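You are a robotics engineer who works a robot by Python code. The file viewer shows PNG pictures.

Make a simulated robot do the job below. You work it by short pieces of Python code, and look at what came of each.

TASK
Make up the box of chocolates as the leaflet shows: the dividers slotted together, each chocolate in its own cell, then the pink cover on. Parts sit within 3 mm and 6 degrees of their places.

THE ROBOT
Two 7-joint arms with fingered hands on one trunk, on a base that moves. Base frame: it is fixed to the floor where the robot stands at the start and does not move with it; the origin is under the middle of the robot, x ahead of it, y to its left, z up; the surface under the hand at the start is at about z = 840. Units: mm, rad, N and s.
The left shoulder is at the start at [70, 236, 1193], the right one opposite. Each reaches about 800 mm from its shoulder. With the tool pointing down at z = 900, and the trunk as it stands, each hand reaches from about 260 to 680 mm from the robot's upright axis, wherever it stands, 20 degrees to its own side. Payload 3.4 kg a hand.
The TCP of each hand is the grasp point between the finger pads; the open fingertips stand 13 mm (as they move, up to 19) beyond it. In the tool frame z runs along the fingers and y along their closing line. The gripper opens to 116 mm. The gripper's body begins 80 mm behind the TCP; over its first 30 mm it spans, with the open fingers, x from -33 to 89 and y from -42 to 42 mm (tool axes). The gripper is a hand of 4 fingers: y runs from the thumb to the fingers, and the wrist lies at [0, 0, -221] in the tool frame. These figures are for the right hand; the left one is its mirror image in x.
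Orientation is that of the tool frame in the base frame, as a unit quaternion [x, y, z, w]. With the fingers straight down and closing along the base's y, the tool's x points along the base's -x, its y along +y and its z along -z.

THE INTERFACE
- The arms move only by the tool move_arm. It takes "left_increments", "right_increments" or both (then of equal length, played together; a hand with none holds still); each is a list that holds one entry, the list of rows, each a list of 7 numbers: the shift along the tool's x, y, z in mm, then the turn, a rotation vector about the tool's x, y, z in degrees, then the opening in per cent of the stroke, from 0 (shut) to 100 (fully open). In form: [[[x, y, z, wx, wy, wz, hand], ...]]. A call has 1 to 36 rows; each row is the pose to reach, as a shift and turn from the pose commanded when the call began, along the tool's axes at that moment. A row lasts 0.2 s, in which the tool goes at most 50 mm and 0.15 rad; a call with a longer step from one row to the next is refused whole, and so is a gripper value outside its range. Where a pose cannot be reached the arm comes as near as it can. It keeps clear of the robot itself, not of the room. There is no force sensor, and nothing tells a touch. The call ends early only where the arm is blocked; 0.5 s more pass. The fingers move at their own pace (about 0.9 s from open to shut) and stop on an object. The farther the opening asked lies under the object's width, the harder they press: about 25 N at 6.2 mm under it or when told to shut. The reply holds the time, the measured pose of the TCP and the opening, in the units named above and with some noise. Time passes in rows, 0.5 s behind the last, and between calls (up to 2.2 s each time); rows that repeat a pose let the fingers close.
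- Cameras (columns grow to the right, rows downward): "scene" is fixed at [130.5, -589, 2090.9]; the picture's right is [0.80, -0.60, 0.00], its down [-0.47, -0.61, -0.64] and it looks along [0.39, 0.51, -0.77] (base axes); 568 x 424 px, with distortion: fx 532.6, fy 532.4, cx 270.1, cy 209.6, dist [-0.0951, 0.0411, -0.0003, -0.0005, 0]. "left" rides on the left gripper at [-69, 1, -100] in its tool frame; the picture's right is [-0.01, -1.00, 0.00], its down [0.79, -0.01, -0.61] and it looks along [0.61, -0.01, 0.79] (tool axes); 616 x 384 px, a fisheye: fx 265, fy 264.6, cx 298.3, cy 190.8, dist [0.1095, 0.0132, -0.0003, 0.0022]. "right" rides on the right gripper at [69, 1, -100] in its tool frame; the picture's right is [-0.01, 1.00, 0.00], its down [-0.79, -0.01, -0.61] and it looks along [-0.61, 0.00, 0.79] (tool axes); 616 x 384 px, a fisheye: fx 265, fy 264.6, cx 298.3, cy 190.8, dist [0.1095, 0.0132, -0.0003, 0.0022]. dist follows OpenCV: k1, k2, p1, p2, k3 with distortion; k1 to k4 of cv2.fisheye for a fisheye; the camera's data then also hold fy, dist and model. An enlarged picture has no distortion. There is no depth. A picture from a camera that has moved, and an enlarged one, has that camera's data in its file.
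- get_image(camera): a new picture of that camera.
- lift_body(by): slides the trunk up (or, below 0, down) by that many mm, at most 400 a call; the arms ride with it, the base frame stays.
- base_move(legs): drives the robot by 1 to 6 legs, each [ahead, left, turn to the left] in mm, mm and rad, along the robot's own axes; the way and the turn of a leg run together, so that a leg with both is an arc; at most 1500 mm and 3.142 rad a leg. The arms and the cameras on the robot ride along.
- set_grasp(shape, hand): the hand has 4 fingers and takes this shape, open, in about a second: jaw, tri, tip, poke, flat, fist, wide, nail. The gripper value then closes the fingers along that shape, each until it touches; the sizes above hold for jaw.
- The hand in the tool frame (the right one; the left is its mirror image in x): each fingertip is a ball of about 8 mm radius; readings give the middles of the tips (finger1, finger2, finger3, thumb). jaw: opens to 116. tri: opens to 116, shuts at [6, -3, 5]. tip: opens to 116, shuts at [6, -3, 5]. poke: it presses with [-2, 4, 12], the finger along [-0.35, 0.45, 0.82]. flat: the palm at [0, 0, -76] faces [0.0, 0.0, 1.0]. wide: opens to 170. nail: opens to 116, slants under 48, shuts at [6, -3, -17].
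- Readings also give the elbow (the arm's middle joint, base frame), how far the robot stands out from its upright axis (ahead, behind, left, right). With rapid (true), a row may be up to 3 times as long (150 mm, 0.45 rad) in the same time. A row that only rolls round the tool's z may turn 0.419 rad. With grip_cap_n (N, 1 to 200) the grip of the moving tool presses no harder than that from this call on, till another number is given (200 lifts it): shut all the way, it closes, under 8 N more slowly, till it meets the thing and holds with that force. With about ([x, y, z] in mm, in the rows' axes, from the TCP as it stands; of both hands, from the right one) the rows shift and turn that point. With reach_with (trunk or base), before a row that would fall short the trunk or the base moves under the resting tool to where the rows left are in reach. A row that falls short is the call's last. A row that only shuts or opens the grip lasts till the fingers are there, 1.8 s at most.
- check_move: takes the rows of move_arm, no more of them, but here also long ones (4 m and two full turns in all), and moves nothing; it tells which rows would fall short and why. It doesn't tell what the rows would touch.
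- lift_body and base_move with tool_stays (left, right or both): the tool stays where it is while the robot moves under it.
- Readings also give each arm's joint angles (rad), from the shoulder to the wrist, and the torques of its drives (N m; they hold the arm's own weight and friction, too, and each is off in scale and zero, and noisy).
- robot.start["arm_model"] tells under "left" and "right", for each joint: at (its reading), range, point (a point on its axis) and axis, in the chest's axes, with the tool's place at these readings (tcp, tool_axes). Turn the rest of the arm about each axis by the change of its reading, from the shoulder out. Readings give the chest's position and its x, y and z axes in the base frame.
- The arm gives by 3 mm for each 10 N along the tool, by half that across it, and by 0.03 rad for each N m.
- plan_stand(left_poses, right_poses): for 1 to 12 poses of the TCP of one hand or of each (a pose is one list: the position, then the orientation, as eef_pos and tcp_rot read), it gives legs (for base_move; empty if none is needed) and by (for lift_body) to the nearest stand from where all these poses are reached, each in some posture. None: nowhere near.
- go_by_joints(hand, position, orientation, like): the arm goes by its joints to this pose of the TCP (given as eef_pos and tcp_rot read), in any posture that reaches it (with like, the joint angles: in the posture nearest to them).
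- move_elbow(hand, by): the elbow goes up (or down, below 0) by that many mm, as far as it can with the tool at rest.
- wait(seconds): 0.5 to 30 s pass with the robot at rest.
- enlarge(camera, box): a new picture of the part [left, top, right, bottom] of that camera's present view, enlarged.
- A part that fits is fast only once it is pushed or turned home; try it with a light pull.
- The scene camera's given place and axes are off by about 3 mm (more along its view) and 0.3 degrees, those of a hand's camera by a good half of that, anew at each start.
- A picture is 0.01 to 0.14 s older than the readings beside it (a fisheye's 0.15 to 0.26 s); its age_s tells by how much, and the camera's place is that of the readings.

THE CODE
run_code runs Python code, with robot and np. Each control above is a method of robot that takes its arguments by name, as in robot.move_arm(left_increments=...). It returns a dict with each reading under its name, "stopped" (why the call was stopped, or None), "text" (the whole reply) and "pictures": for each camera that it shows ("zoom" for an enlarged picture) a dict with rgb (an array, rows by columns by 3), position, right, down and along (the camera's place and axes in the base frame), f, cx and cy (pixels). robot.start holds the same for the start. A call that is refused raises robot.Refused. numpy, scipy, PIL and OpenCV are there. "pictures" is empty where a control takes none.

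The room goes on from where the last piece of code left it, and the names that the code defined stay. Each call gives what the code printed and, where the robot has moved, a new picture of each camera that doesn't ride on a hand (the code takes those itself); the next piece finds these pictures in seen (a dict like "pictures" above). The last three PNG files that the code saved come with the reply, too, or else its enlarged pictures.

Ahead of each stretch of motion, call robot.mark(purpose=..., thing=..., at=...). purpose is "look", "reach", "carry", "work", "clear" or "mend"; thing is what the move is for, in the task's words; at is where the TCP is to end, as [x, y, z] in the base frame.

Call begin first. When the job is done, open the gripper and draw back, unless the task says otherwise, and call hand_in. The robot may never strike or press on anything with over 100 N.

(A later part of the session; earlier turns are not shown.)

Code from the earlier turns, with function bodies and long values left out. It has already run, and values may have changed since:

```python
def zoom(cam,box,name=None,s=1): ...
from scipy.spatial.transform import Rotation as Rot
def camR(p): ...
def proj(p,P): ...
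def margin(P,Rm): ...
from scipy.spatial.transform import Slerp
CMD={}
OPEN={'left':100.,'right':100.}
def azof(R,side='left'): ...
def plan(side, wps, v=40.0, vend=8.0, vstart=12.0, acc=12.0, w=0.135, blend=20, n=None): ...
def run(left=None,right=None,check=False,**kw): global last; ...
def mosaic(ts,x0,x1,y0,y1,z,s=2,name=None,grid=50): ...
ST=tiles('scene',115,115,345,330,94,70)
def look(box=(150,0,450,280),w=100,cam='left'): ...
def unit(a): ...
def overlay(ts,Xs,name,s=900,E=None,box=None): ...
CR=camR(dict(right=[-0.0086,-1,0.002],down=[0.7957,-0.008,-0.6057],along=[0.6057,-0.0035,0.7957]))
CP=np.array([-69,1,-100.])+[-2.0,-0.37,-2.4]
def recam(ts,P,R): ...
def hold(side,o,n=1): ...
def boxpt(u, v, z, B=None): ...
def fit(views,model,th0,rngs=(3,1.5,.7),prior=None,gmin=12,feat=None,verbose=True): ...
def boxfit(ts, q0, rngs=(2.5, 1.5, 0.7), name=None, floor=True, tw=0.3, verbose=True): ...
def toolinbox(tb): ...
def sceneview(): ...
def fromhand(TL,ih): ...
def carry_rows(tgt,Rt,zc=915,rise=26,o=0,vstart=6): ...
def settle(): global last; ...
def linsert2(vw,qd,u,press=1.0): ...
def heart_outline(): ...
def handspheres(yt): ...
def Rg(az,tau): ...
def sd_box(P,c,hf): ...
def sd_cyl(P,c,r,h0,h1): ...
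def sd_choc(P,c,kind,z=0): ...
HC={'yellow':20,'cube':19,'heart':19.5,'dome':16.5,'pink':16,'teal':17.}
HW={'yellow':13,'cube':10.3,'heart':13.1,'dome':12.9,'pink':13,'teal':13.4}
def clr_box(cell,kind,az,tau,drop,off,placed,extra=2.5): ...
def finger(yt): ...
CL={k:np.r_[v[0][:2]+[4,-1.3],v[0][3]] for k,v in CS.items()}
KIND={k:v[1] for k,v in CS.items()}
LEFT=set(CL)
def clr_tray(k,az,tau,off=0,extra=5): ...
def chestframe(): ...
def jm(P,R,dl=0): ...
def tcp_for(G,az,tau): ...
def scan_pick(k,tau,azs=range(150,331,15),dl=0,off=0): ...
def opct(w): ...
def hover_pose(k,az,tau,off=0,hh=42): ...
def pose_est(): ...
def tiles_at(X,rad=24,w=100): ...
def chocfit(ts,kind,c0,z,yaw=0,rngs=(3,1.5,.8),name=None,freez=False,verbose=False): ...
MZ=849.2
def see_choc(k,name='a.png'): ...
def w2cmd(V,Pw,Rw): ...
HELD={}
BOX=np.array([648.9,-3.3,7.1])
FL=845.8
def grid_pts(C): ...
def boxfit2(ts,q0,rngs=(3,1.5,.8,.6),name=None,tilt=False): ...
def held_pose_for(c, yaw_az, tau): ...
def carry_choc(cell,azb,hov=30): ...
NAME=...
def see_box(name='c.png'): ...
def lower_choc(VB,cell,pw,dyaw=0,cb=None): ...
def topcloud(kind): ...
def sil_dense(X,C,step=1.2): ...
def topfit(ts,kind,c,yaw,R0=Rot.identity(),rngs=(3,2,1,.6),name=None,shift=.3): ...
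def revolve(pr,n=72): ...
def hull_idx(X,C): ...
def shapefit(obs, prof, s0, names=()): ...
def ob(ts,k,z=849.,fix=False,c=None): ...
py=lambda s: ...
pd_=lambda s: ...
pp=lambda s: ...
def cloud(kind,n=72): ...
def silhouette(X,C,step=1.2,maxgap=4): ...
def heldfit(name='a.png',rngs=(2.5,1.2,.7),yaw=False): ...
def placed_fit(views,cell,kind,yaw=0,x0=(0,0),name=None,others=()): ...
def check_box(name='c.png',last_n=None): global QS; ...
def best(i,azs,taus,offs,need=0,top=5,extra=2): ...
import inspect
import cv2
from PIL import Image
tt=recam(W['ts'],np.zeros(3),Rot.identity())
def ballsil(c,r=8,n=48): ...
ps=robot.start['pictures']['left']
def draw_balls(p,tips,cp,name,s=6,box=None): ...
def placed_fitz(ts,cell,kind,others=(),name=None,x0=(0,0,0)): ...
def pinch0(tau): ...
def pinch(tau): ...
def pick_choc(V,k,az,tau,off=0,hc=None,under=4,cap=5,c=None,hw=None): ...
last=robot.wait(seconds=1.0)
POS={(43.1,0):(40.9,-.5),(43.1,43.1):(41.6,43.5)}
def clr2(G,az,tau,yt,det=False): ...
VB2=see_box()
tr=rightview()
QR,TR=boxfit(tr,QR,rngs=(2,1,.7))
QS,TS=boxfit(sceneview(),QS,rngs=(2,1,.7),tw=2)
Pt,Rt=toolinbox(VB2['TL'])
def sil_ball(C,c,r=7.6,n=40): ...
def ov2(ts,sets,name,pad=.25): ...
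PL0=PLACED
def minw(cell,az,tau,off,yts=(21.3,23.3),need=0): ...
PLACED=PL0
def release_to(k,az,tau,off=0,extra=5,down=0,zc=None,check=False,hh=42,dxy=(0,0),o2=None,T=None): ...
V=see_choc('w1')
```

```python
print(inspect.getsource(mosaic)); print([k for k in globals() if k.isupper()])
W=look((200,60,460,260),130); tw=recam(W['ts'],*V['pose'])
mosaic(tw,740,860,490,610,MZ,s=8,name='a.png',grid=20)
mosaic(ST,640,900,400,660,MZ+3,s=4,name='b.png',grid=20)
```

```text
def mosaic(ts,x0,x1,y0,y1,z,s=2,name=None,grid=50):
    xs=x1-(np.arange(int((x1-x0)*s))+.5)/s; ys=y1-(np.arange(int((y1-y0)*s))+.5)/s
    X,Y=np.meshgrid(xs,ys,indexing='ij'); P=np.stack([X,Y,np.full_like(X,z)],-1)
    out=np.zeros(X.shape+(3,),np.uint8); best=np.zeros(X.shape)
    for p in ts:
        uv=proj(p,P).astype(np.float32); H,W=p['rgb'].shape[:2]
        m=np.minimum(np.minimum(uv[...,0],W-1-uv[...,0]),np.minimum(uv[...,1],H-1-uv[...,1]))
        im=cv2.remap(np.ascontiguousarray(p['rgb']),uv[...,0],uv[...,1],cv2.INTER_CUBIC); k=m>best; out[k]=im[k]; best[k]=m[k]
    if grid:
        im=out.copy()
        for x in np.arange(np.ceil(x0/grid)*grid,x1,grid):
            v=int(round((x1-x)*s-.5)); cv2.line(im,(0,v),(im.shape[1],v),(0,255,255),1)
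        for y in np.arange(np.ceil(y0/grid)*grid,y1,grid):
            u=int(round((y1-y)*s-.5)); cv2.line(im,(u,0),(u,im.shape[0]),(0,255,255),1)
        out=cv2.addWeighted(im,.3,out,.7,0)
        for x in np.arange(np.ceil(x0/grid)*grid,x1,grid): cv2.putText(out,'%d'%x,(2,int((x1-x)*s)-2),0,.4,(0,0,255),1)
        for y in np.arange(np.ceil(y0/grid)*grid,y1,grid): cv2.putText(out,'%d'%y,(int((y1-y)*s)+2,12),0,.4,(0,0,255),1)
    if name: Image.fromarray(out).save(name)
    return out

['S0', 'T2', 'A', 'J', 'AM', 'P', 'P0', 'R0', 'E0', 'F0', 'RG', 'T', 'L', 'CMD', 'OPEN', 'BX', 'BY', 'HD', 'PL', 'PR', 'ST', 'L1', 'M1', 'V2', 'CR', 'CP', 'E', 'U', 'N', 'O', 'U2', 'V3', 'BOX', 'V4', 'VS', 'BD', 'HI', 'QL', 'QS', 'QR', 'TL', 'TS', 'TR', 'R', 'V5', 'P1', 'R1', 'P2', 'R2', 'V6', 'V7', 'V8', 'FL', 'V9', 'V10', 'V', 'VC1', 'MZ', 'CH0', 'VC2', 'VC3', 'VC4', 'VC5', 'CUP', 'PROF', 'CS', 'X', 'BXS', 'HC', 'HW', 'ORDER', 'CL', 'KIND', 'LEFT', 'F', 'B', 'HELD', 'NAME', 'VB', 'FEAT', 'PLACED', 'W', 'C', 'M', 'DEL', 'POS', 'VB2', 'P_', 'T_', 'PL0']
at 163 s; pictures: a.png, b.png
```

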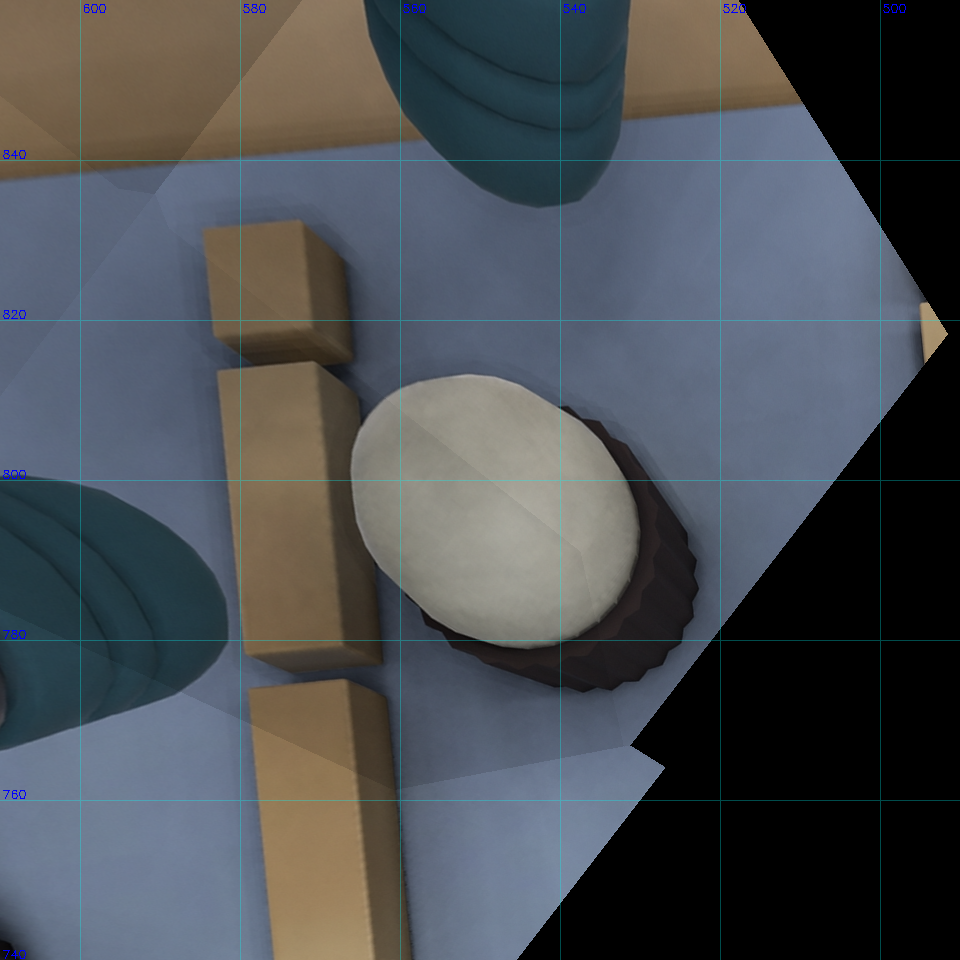

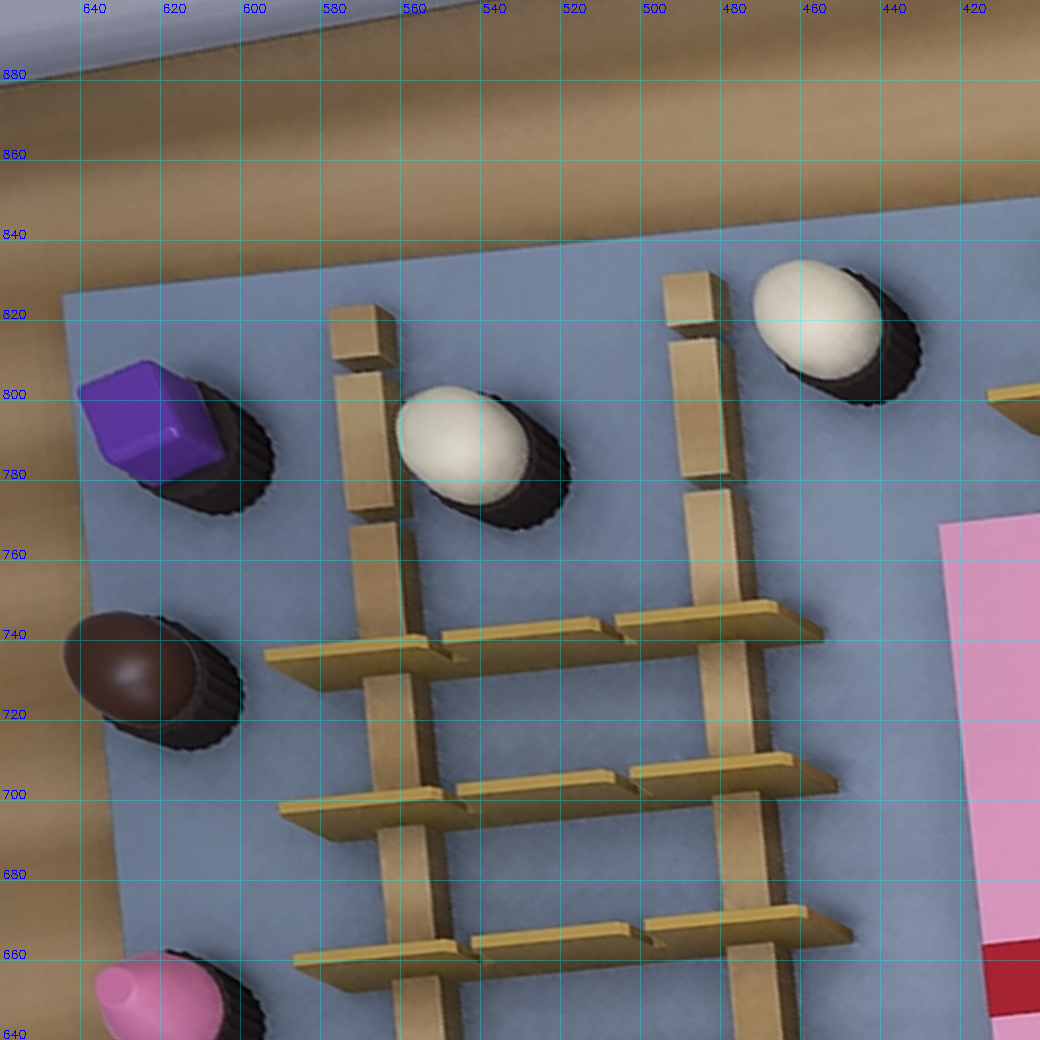

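```python
HW['dome']=13.5
pick_choc(V,'w1',232,25,off=3.3,hc=13.5,under=4,cap=5)
settle(); print(last['left_fingertips'])
(hp,hR),Vh=heldfit('a.png')
z=zoom('left',[220,70,380,230],'b.png')
```

```text
left t 165.1 P [792.8 544.9 875.6] dP [-0.96 -0.76 -0.16] az 232.2 dR [-0.26, 0.13, -0.11] open 22.4 q [-0.36, 0.49, 1.09, 1.49, 0.24, -1.44, -0.76] elb [435.0, 430.0, 1054.0] chz 1272.9
[[-18.7, 19.8, 4.7], [18.6, 18.7, 3.7], [19.3, -18.6, 3.8], [-18.2, -19.7, 5.3]]
[[-18.7, 19.8, 4.7], [19.1, 18.4, 5.3], [19.2, -19.4, 4.5], [-18.2, -19.7, 5.3]]
n 81 inl 78 med 0.040
in-hand shift [1.39 0.41 1.15 0.   0.  ] with pitch free [1.34 0.41 1.08 0.72 0.  ]
at 166 s; pictures: scene, a.png, b.png
```

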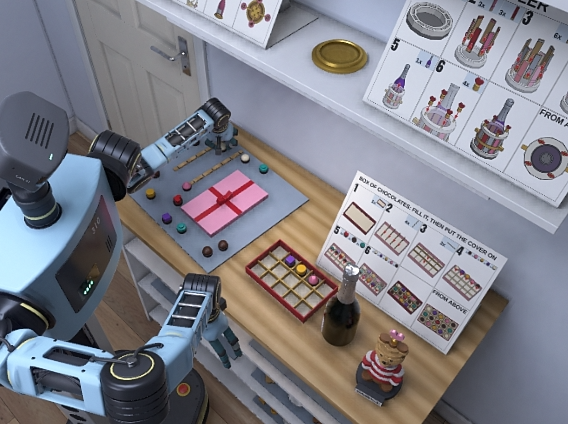

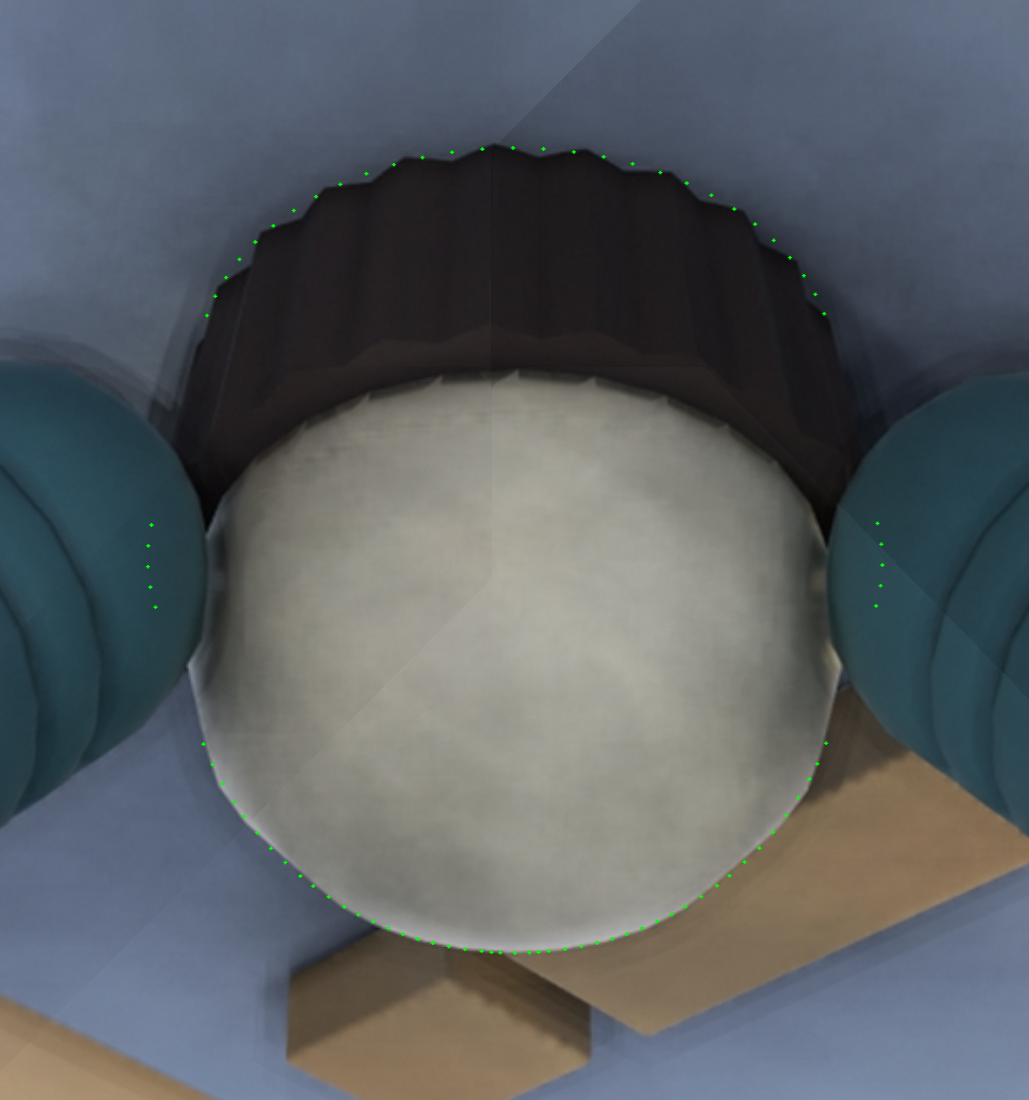

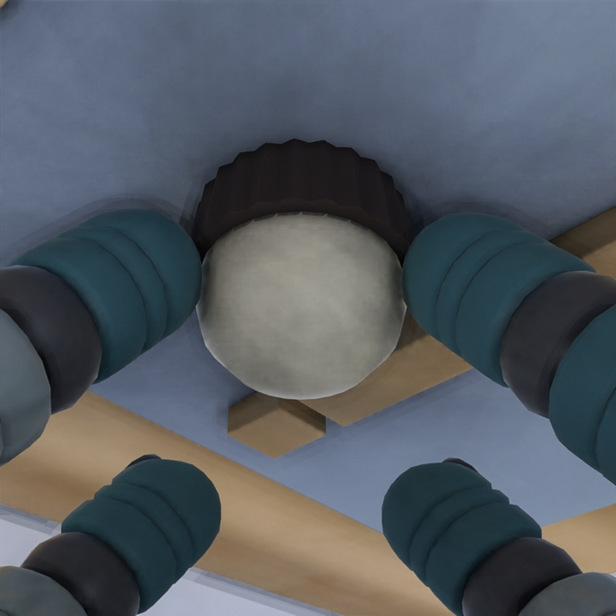

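```python
robot.mark(purpose='carry',thing='white chocolate',at=[794,546,895])
P,R=CMD['left']; o=HELD['o']; HELD['p']=hp
run([(P+[0,0,d],R,o) for d in (3,8,14)])
settle(); print(last['left_fingertips'])
(hp,hR),Vh=heldfit('a.png')
```

```text
left t 166.6 P [795.1 545.4 890.3] dP [ 1.34 -0.26  0.54] az 232.2 dR [-0.26, 0.13, -0.11] open 22.4 q [-0.36, 0.5, 1.11, 1.52, 0.24, -1.48, -0.76] elb [436.0, 430.0, 1056.0] chz 1272.8
[[-18.7, 19.8, 4.7], [19.1, 18.4, 5.3], [19.2, -19.4, 4.5], [-18.2, -19.7, 5.3]]
n 66 inl 50 med 0.115
in-hand shift [ 0.66 -0.38  6.01  0.    0.  ] with pitch free [ 1.73 -0.45  9.5  -0.89  0.  ]
at 167 s; pictures: scene, a.png
```

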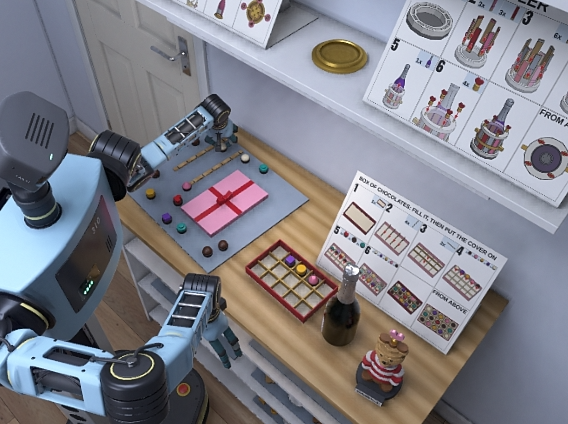

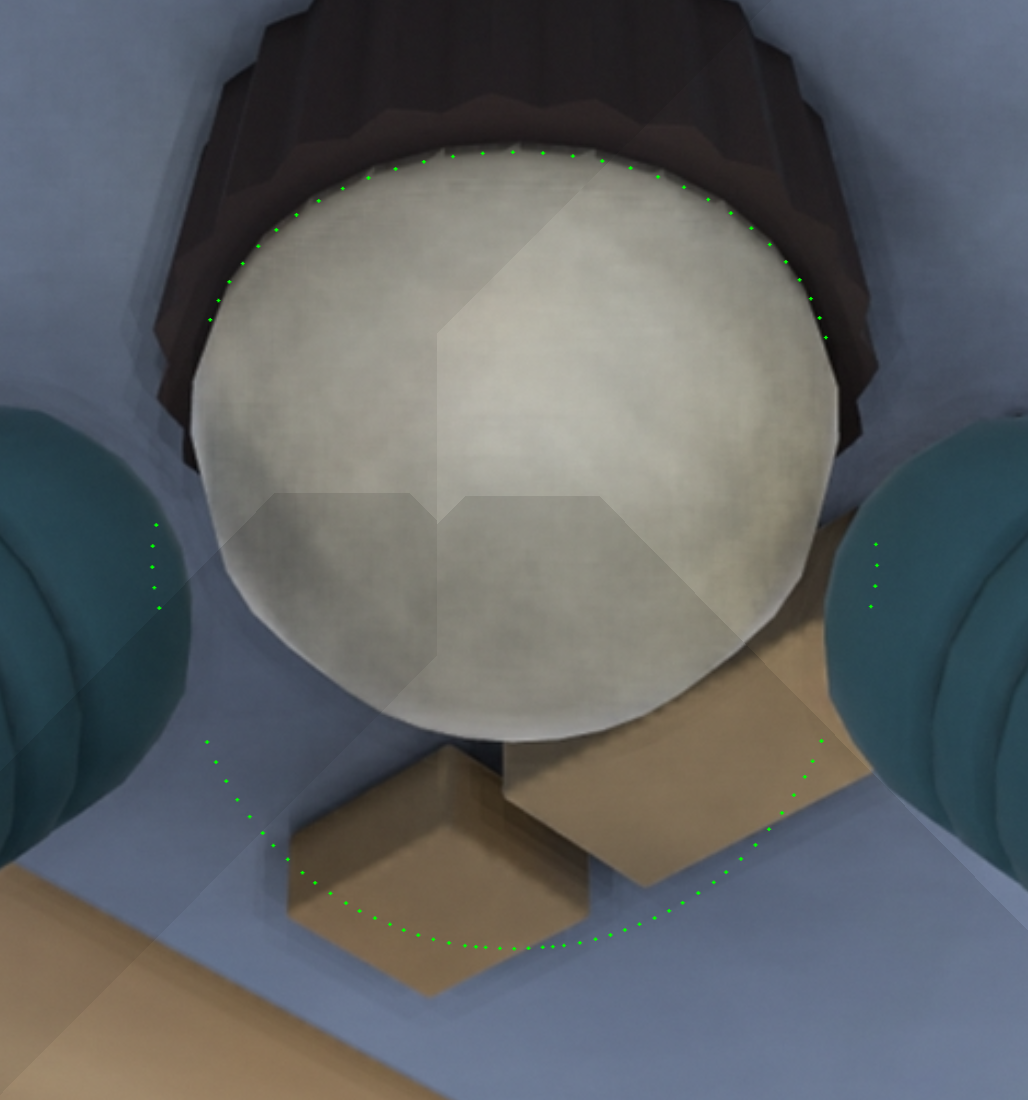

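```python
Wn=look((235,105,365,235),80); tn=recam(Wn['ts'],np.zeros(3),Rot.identity())
def pinhole_from_fisheye(p,f=1500,x0=-.75,x1=.75,y0=-.4,y1=.25):
    gx,gy=np.meshgrid(np.arange(int(x0*f),int(x1*f))/f,np.arange(int(y0*f),int(y1*f))/f)
    q=dict(p); q['position']=np.zeros(3); q['right'],q['down'],q['along']=np.eye(3)
    uv=proj(q,np.stack([gx,gy,np.ones_like(gx)],-1)).astype(np.float32)
    return dict(rgb=cv2.remap(p['rgb'].astype(np.uint8),uv[...,0],uv[...,1],cv2.INTER_CUBIC),f=f,cx=-int(x0*f),cy=-int(y0*f))
t0=[pinhole_from_fisheye(ps)]
t36=recam(W['ts'],np.zeros(3),Rot.identity())
views=[t0,tn,t36,tt]
tips=[[(-19,65.7),(-19,-65.7),(19,65.35),(19,-65.35)],[(-19,19.75),(-19,-19.75),(19,18.9),(19,-18.9)],[(-19,25.8),(-19,-25.8),(19,25.8),(19,-25.8)],[(-19,27.7),(-19,-27.7),(19,27.4),(19,-27.4)]]
def arc(c,r,sy,wide):
    d=c; L=np.linalg.norm(d); e=d/L; a=unit(np.cross([0,1.,0],e)); b=np.cross(e,a)  # a: right, b: down
    t=np.radians(np.linspace(-95,15 if wide else 40,22)); s=-np.sign(c[0])
    U=s*np.cos(t)[:,None]*a+np.sin(t)[:,None]*b; T=-s*np.sin(t)[:,None]*a+np.cos(t)[:,None]*b
    return e*(L-r*r/L)+r*np.sqrt(1-r*r/L/L)*U,T
res={}
for vi,(ts,tp) in enumerate(zip(views,tips)):
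    Xs=[]
    for (x,y) in tp:
        c0=CR@(np.array([x,y,4.7])-CP-3*unit(np.array([x,0,4.7])-CP)); L=np.linalg.norm(c0)
        def m(th,k): return arc(unit(c0+[th[0],th[1],0])*L,th[2],0,vi==0)
        th,E=fit([ts],m,[0,0,7.7],(1.8,1,.6),prior=lambda t:(t-[0,0,7.7])*.05,gmin=8,verbose=False)
        X=m(th,0)[0]; Xs.append(X); r=np.einsum('ij,ij->i',unit(X),E[0][1]); e=unit(c0+[th[0],th[1],0]); res[vi,x,np.sign(y)]=(e,th[2]/L,y)
        print(vi,x,y,th,int(((abs(r)<.2)&E[0][2]).sum()))
    if vi<2: overlay(ts,Xs,'ab'[vi]+'.png')
```

```text
0 -19 65.7 [-0.74 -0.26  7.84] 22
0 -19 -65.7 [0.73 0.27 8.63] 17
0 19 65.35 [-1.53 -0.25  7.89] 22
0 19 -65.35 [ 0.06 -0.35  7.69] 20
1 -19 19.75 [-0.09 -0.04  7.69] 22
1 -19 -19.75 [-0.44  0.04  7.74] 20
1 19 18.9 [-0.36 -0.08  7.71] 22
1 19 -18.9 [0.29 0.07 7.71] 22
2 -19 25.8 [-0.57 -0.17  7.67] 22
2 -19 -25.8 [-0.07  0.07  7.72] 22
2 19 25.8 [-0.62 -0.31  7.67] 22
2 19 -25.8 [ 0.4  -0.24  7.67] 22
3 -19 27.7 [0.05 0.12 7.74] 22
3 -19 -27.7 [-0.02  0.16  7.74] 22
3 19 27.4 [-0.14  0.17  7.77] 22
3 19 -27.4 [-0.41 -0.14  7.7 ] 22
at 167 s; pictures: a.png, b.png
```

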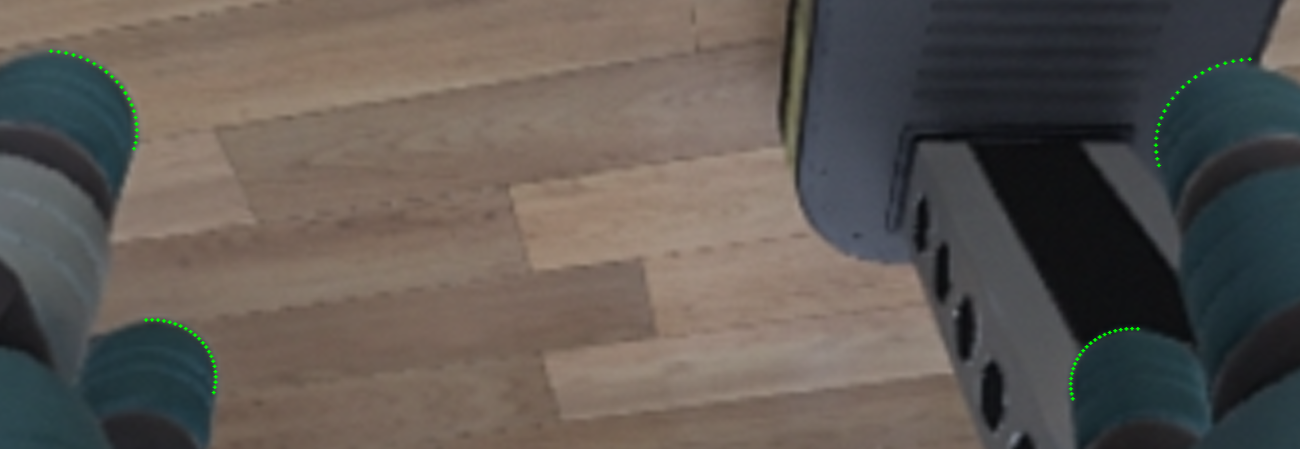

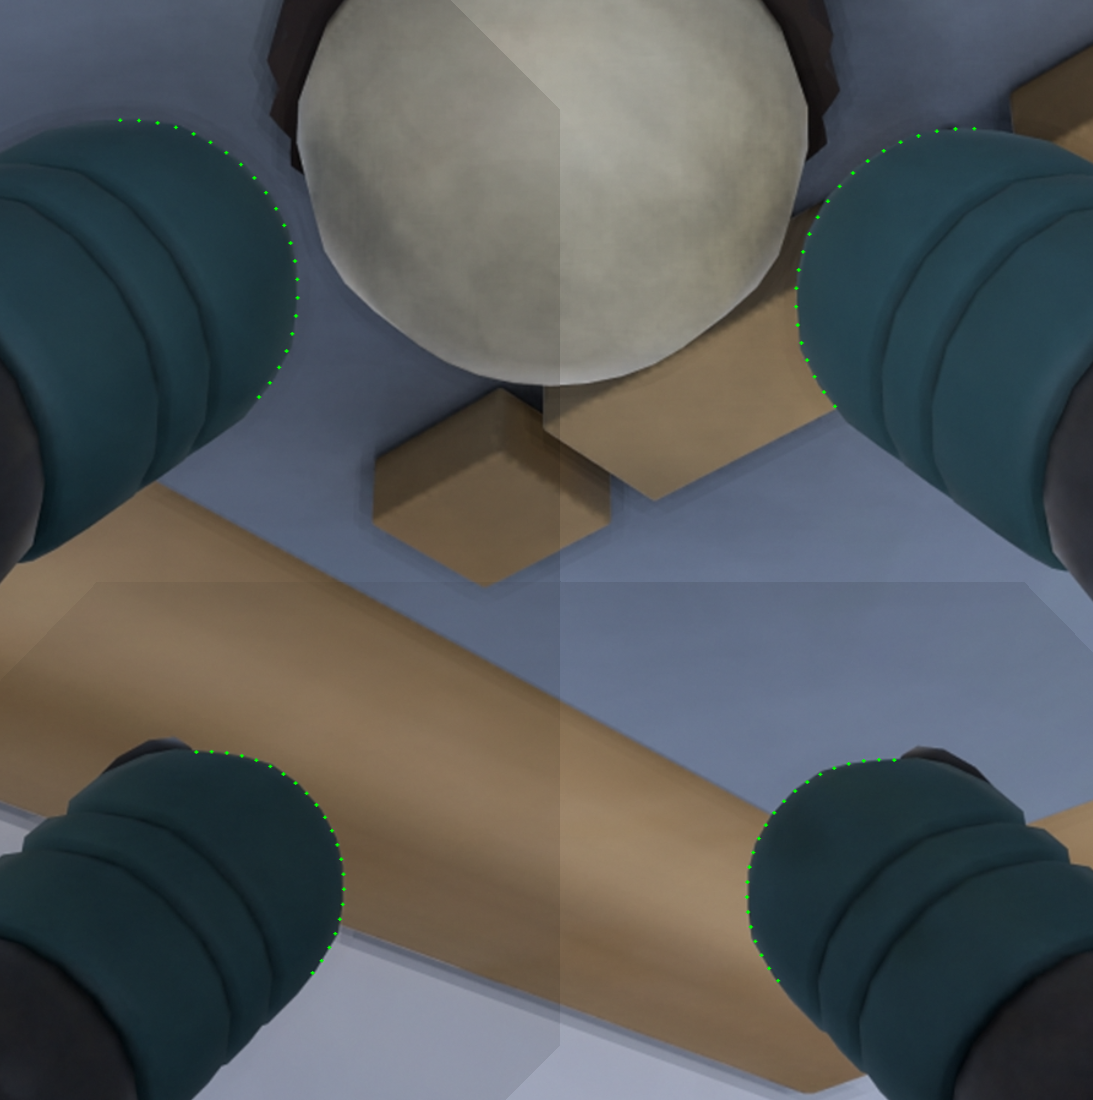

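```python
DEL=4.0
CL['w1']=np.array([788.2,537.7,0.])
V=tiles_at([*CL['w1'][:2],MZ]); tv=recam(V['ts'],*V['pose'])
th,ni,n=chocfit(tv,'dome',CL['w1'][:2],MZ,0,rngs=(4,2,1,.7)); thz,ni,n=chocfit(tv,'dome',th[:2],MZ,0,rngs=(1.5,1,.7),freez=True,name='a.png'); print(th,thz,ni,n); V['c']=thz
P,R=V['pose']; print('pinch',P+R.apply(pinch(25)))
robot.mark(purpose='mend',thing='white chocolate',at=[797,549,872])
def pick_choc(V,k,az,tau,off=0,hc=None,under=5,cap=5,c=None,hw=None,o=None):
    kind=KIND[k]; hc=hc or HC[kind]; c=V['c'] if c is None else c; hw=hw or HW[kind]
    lean=np.sign(tau)*np.array([np.cos(np.radians(az)),np.sin(np.radians(az)),0])
    Pw,Rw=tcp_for(c[:3]+[0,0,hc]+lean*off,az,tau); P,R=w2cmd(V,Pw,Rw)
    z0=CMD['left'][0][2]; A=P.copy(); A[2]=min(z0-3,P[2]+14) if z0-P[2]>20 else P[2]+(z0-P[2])*.5; rows=[]
    if o: rows=hold('left',o); OPEN['left']=o
    o=OPEN['left']
    rows+=plan('left',[(A,R,o),(P,R,o)],v=12,vstart=7,vend=3,acc=5,blend=5)
    oc=opct(2*hw-under); run(rows+[(P,R,o),(P,R,oc)],grip_cap_n=cap); print(last['left_fingertips'])
    HELD.update(k=k,kind=kind,p=Rw.inv().apply(c[:3]-Pw),R=Rw.inv()*Rot.from_euler('z',c[3],degrees=True),hc=hc,tau=tau,off=off,o=oc,hw=hw)
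def gripstate(hp):
    d=Rg(0,HELD['tau']).apply(pinch(HELD['tau'])-hp); t=np.array(last['left_fingertips']); print('chord %.1f side %.1f hc %.1f'%(d[0]*np.sign(HELD['tau']),d[1],d[2]),'near',(t[0,1]-t[3,1])/2,'far',(t[1,1]-t[2,1])/2)
HW['dome']=13.75
pick_choc(V,'w1',232,25,off=2.0,hc=13.3,under=5,cap=5,o=opct(37))
settle()
(hp,hR),Vh=heldfit('b.png'); gripstate(hp)
```

```text
[789.84 538.43 849.2    0.  ] [788.44 536.64 850.96   0.  ] 84 84
pinch [783.93 530.83 880.7 ]
left t 169.5 P [798.  549.8 873.5] dP [ 0.93 -0.07 -0.01] az 232.2 dR [-0.15, 0.33, 0.23] open 25.5 q [-0.35, 0.5, 1.09, 1.46, 0.23, -1.42, -0.76] elb [439.0, 433.0, 1054.0] chz 1272.9
[[-18.4, 22.3, 4.7], [18.8, 16.9, 2.2], [18.3, -17.4, 2.6], [-17.7, -20.4, 4.1]]
n 88 inl 82 med 0.054
in-hand shift [-0.21  1.02  0.74  0.    0.  ] with pitch free [-0.21  1.02  0.74  0.02  0.  ]
chord 2.1 side -1.0 hc 14.1 near 20.25 far 17.0
at 170 s; pictures: scene, a.png, b.png
```

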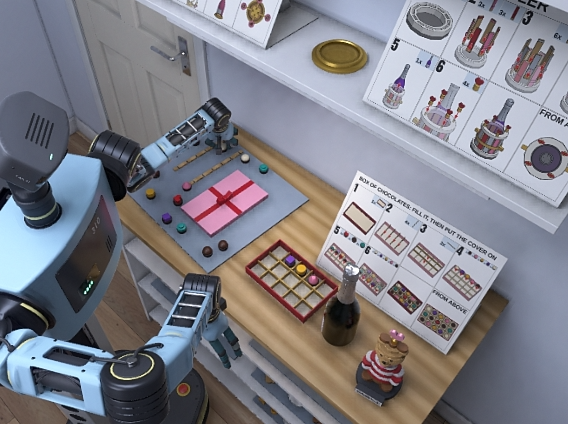

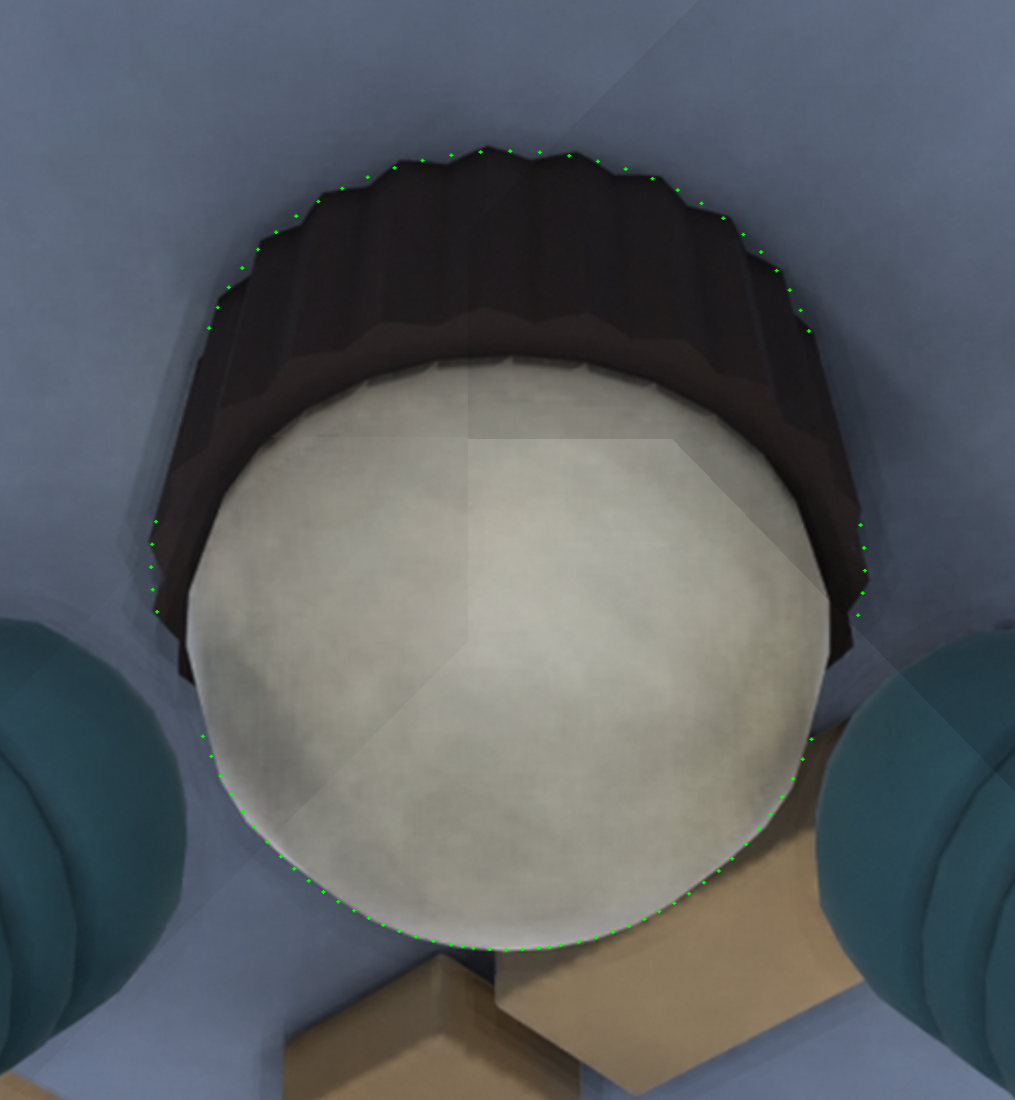

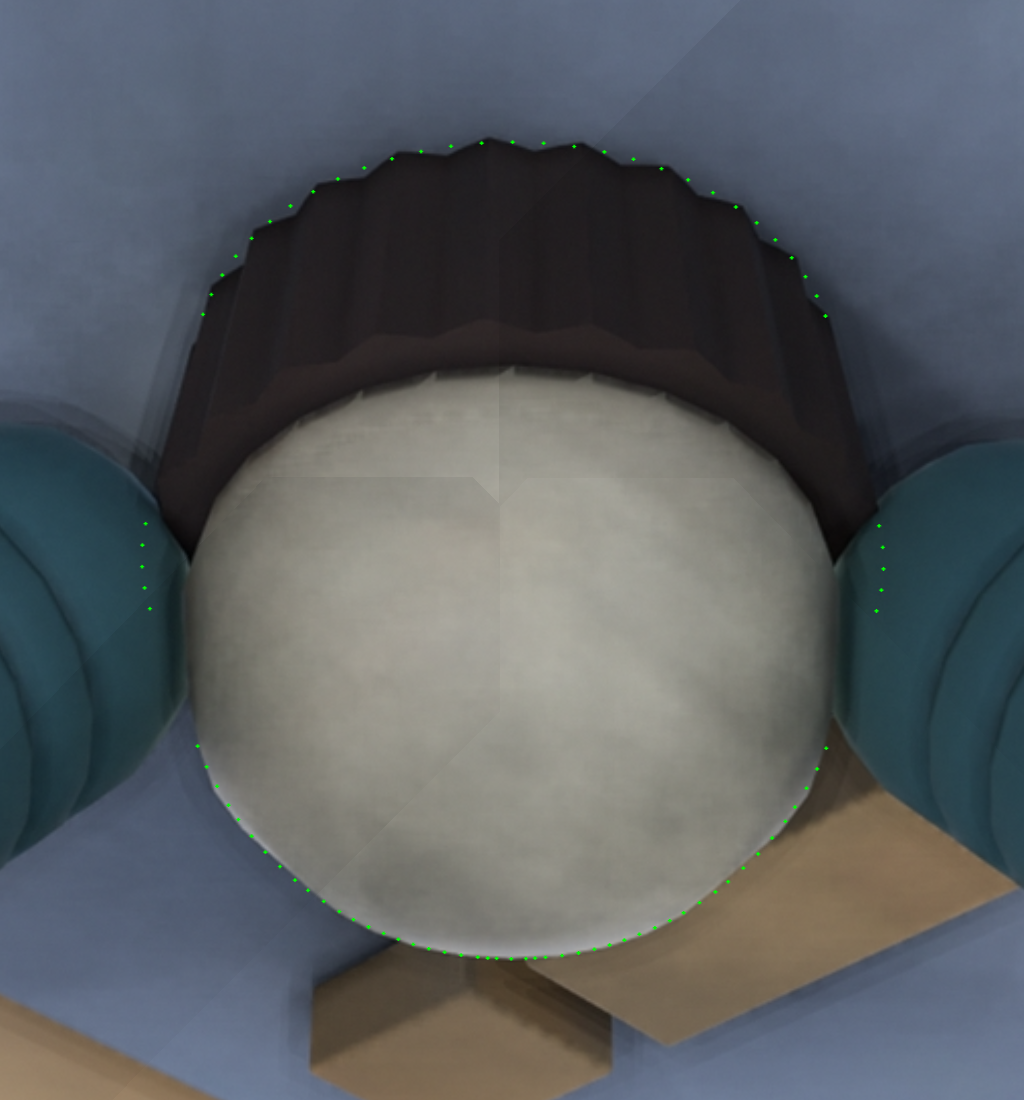

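```python
robot.mark(purpose='carry',thing='white chocolate',at=[797,550,895])
P,R=CMD['left']; o=HELD['o']; HELD['p']=hp
run([(P+[0,0,d],R,o) for d in (3,8,14)])
settle(); print(last['left_fingertips'])
(hp,hR),Vh=heldfit('a.png'); gripstate(hp)
```

```text
left t 171.2 P [798.3 549.3 887.6] dP [ 1.23 -0.57  0.09] az 232.2 dR [-0.21, 0.21, 0.14] open 20.8 q [-0.36, 0.51, 1.11, 1.5, 0.24, -1.46, -0.76] elb [438.0, 433.0, 1058.0] chz 1272.8
[[-19.2, 19.2, 4.7], [19.6, 19.3, 4.8], [19.1, -19.0, 5.6], [-18.0, -18.4, 5.0]]
n 67 inl 43 med 0.137
in-hand shift [-0.58 -0.71  3.19  0.    0.  ] with pitch free [-0.8  -0.75  3.41  4.92  0.  ]
chord 2.9 side -0.3 hc 17.2 near 18.799999999999997 far 19.15
at 172 s; pictures: scene, a.png
```

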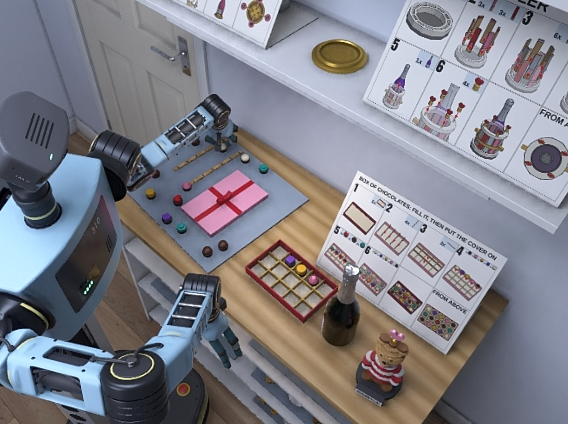

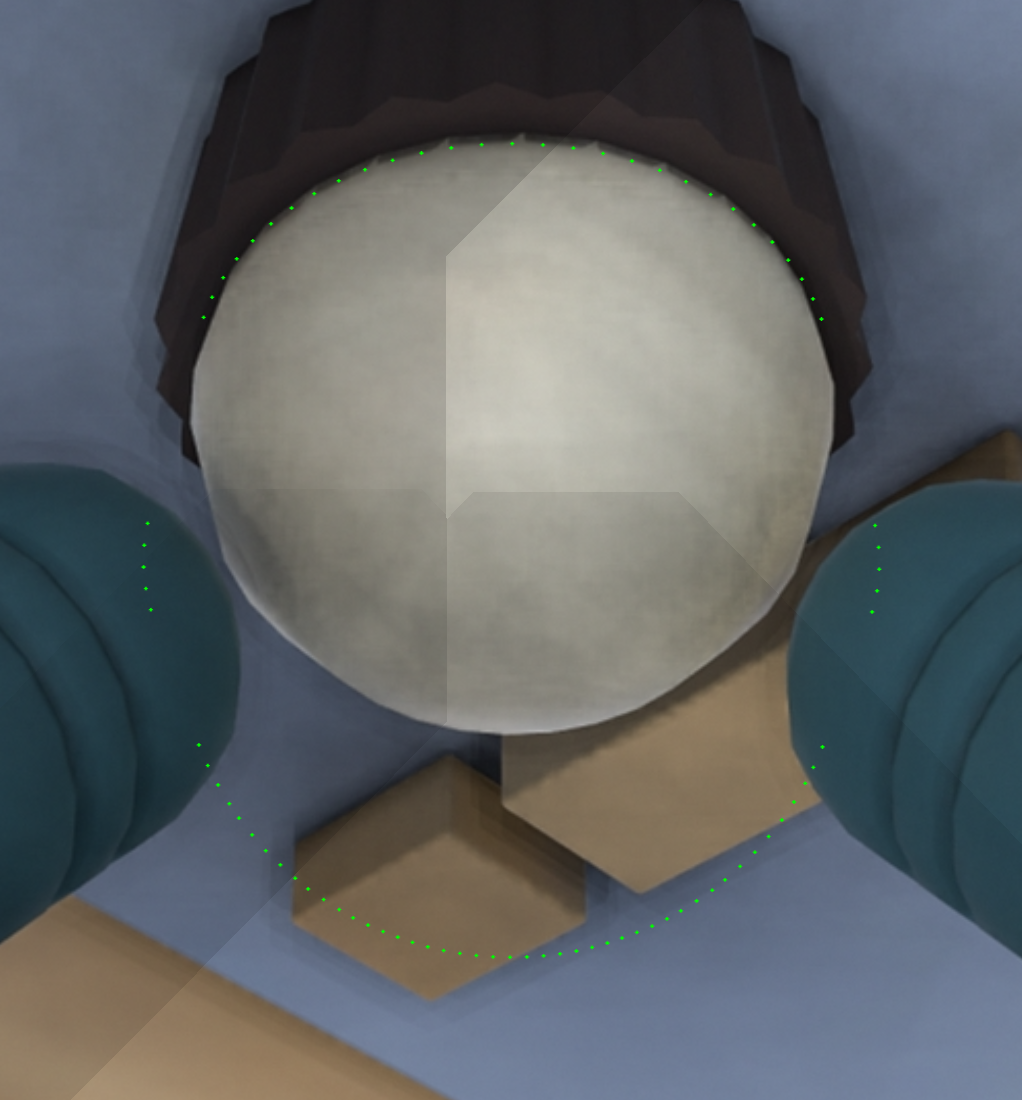

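```python
V=tiles_at([*CL['w1'][:2],MZ]); tv=recam(V['ts'],*V['pose'])
th,ni,n=chocfit(tv,'dome',CL['w1'][:2],MZ,0,rngs=(4,2,1,.7)); thz,ni,n=chocfit(tv,'dome',th[:2],MZ,0,rngs=(1.5,1,.7),freez=True); print(th,thz,ni,n); V['c']=thz
assert ni>70
for k in('dome','pink','teal'): HC[k]=9.0; HW[k]=14.3
robot.mark(purpose='mend',thing='white chocolate',at=[797,549,869])
pick_choc(V,'w1',232,25,off=1.8,under=5,cap=5,o=opct(39))
settle(); print(last['left_fingertips'])
(hp,hR),Vh=heldfit('b.png'); gripstate(hp)
```

```text
[788.59 536.46 849.2    0.  ] [787.99 535.72 849.99   0.  ] 84 84
left t 174.1 P [798.2 548.4 869.7] dP [ 1.06 -0.98  0.83] az 231.9 dR [-0.08, -0.17, -0.09] open 26.1 q [-0.36, 0.49, 1.09, 1.46, 0.23, -1.39, -0.76] elb [438.0, 432.0, 1056.0] chz 1272.9
[[-19.9, 20.9, 5.0], [19.2, 16.6, 2.3], [19.3, -16.0, 3.0], [-18.1, -20.3, 4.1]]
[[-19.9, 20.9, 5.0], [18.9, 14.1, 2.5], [18.9, -13.2, 2.6], [-18.1, -20.3, 4.1]]
n 90 inl 82 med 0.077
in-hand shift [-1.24  0.4   0.31  0.    0.  ] with pitch free [-1.27  0.41  0.15  2.12  0.  ]
chord 0.8 side -0.4 hc 9.8 near 20.6 far 13.649999999999999
at 175 s; pictures: scene, b.png
```

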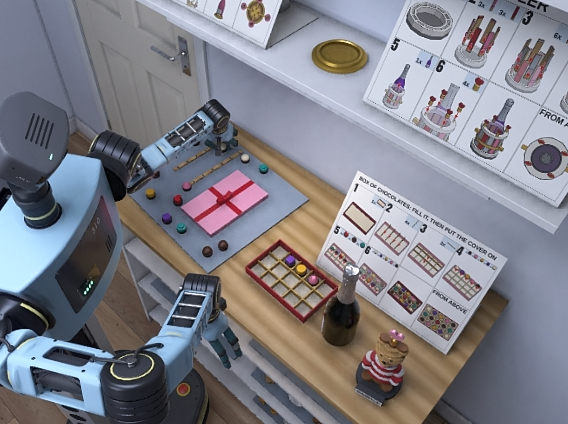

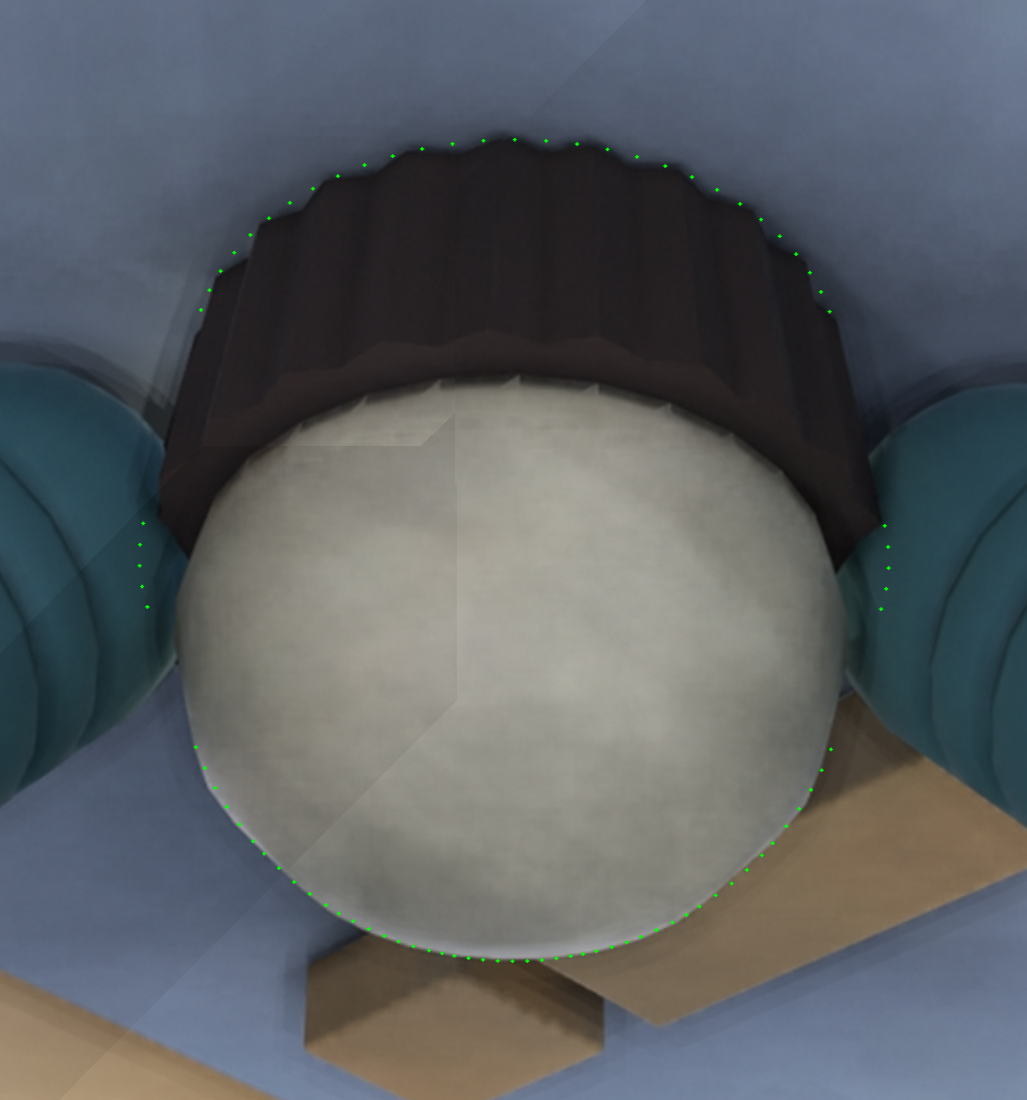

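```python
robot.mark(purpose='carry',thing='white chocolate',at=[797,550,890])
P,R=CMD['left']; o=HELD['o']; HELD['p']=hp
run([(P+[0,0,d],R,o) for d in (4,11,19)]); print(last['left_fingertips'])
settle(); print(last['left_fingertips'])
(hp,hR),Vh=heldfit('a.png'); gripstate(hp)
```

```text
left t 175.8 P [796.3 549.  888.1] dP [-0.84 -0.38  0.23] az 231.7 dR [0.04, -0.11, -0.17] open 26.5 q [-0.37, 0.5, 1.11, 1.51, 0.24, -1.44, -0.77] elb [437.0, 433.0, 1057.0] chz 1272.8
[[-19.9, 20.9, 5.0], [18.9, 18.8, 4.1], [19.5, -16.9, 4.1], [-18.1, -20.3, 4.1]]
[[-19.9, 20.9, 5.0], [18.6, 16.0, 2.7], [19.4, -15.6, 3.1], [-18.1, -20.3, 4.1]]
n 91 inl 79 med 0.092
in-hand shift [ 0.24 -0.48  0.58  0.    0.  ] with pitch free [ 0.26 -0.47  0.53  1.36  0.  ]
chord 1.3 side 0.1 hc 10.2 near 20.6 far 15.8
at 176 s; pictures: scene, a.png
```

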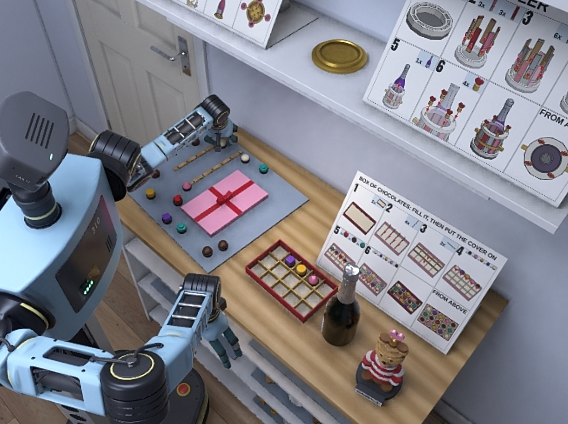

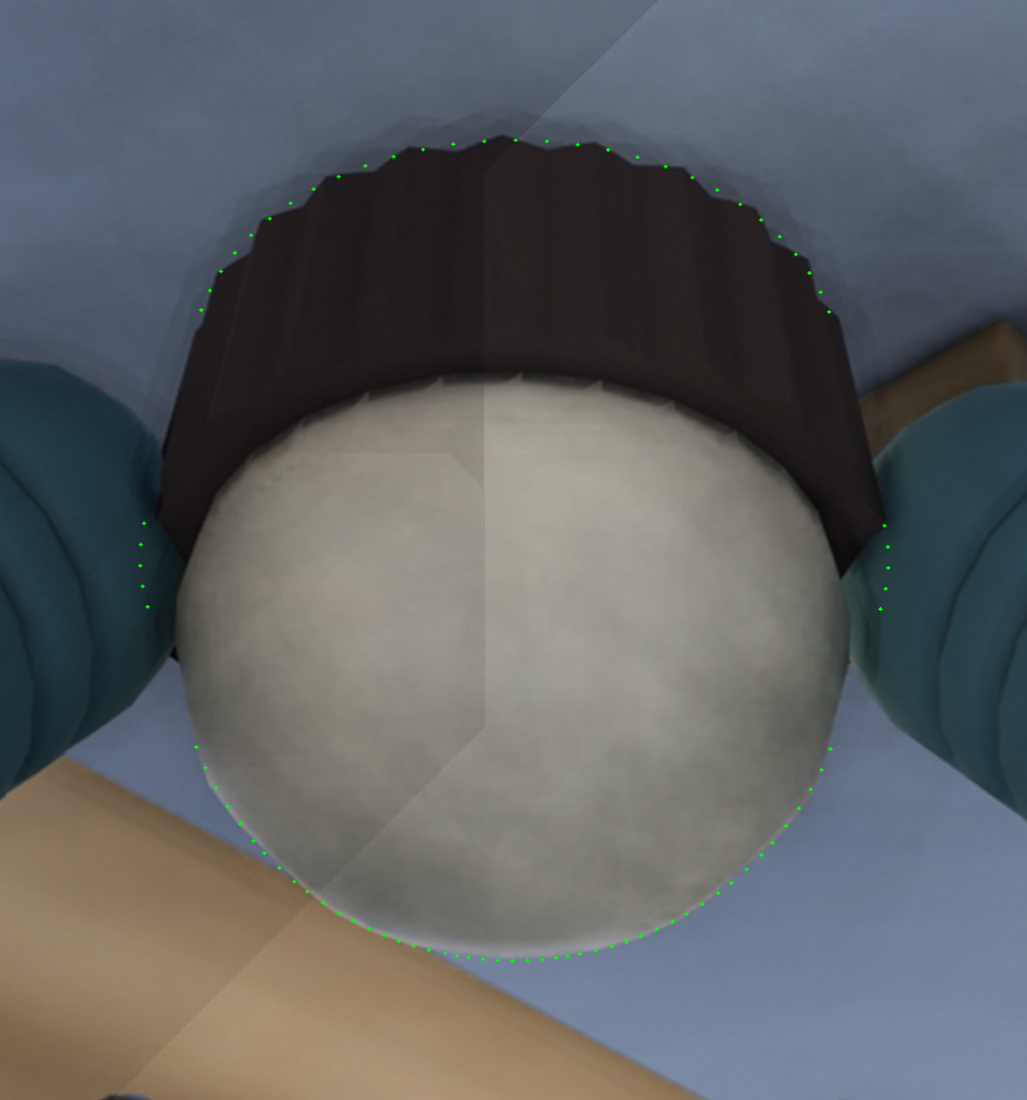

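```python
HELD['p']=hp
def carry_choc(cell,azb,hov=30,rise=24):
    robot.mark(purpose='carry',thing=NAME[HELD['k']]+' chocolate',at=held_pose_for(boxpt(*cell,FL+14),azb+BOX[2],HELD['tau'])[0].tolist())
    P,R=held_pose_for(boxpt(*cell,FL+hov),azb+BOX[2],HELD['tau']); zc=P[2]+(FL+48-(FL+hov))
    run(carry_rows(P,R,zc=zc,rise=rise,o=HELD['o'])); LEFT.discard(HELD['k'])
carry_choc((43.1,86.2),225,hov=33,rise=14)
VB=see_box()
POS[(43.1,0)]=(40.9,.9)
Pt,Rt=toolinbox(VB['TL']); print('az',azof(Rt,'left'))
```

```text
left t 180.1 P [691.4  98.8 898.2] dP [-0.15 -2.2  -0.59] az 231.9 dR [0.0, 0.08, -0.22] open 24.3 q [0.18, 0.08, 0.09, 1.78, -0.41, -1.99, -0.05] elb [432.0, 240.0, 1012.0] chz 1273.3
box [647.65  -5.38 845.46   0.     0.     7.05] n 116 inl 108
n 89 inl 85 med 0.073
in-hand shift [0.15 0.6  0.26 0.   0.  ] with pitch free [0.15 0.59 0.21 0.79 0.  ]
chocolate base in box [44.73 85.87 32.59] axis [ 0.08 -0.01 57.3 ] pinch [43.32 85.17 42.98] [[-19.9, 20.9, 5.0], [19.2, 15.1, 3.4], [19.4, -15.6, 3.1], [-18.1, -20.3, 4.1]]
az 224.8071700848181
at 181 s; pictures: scene, c.png, a.png
```

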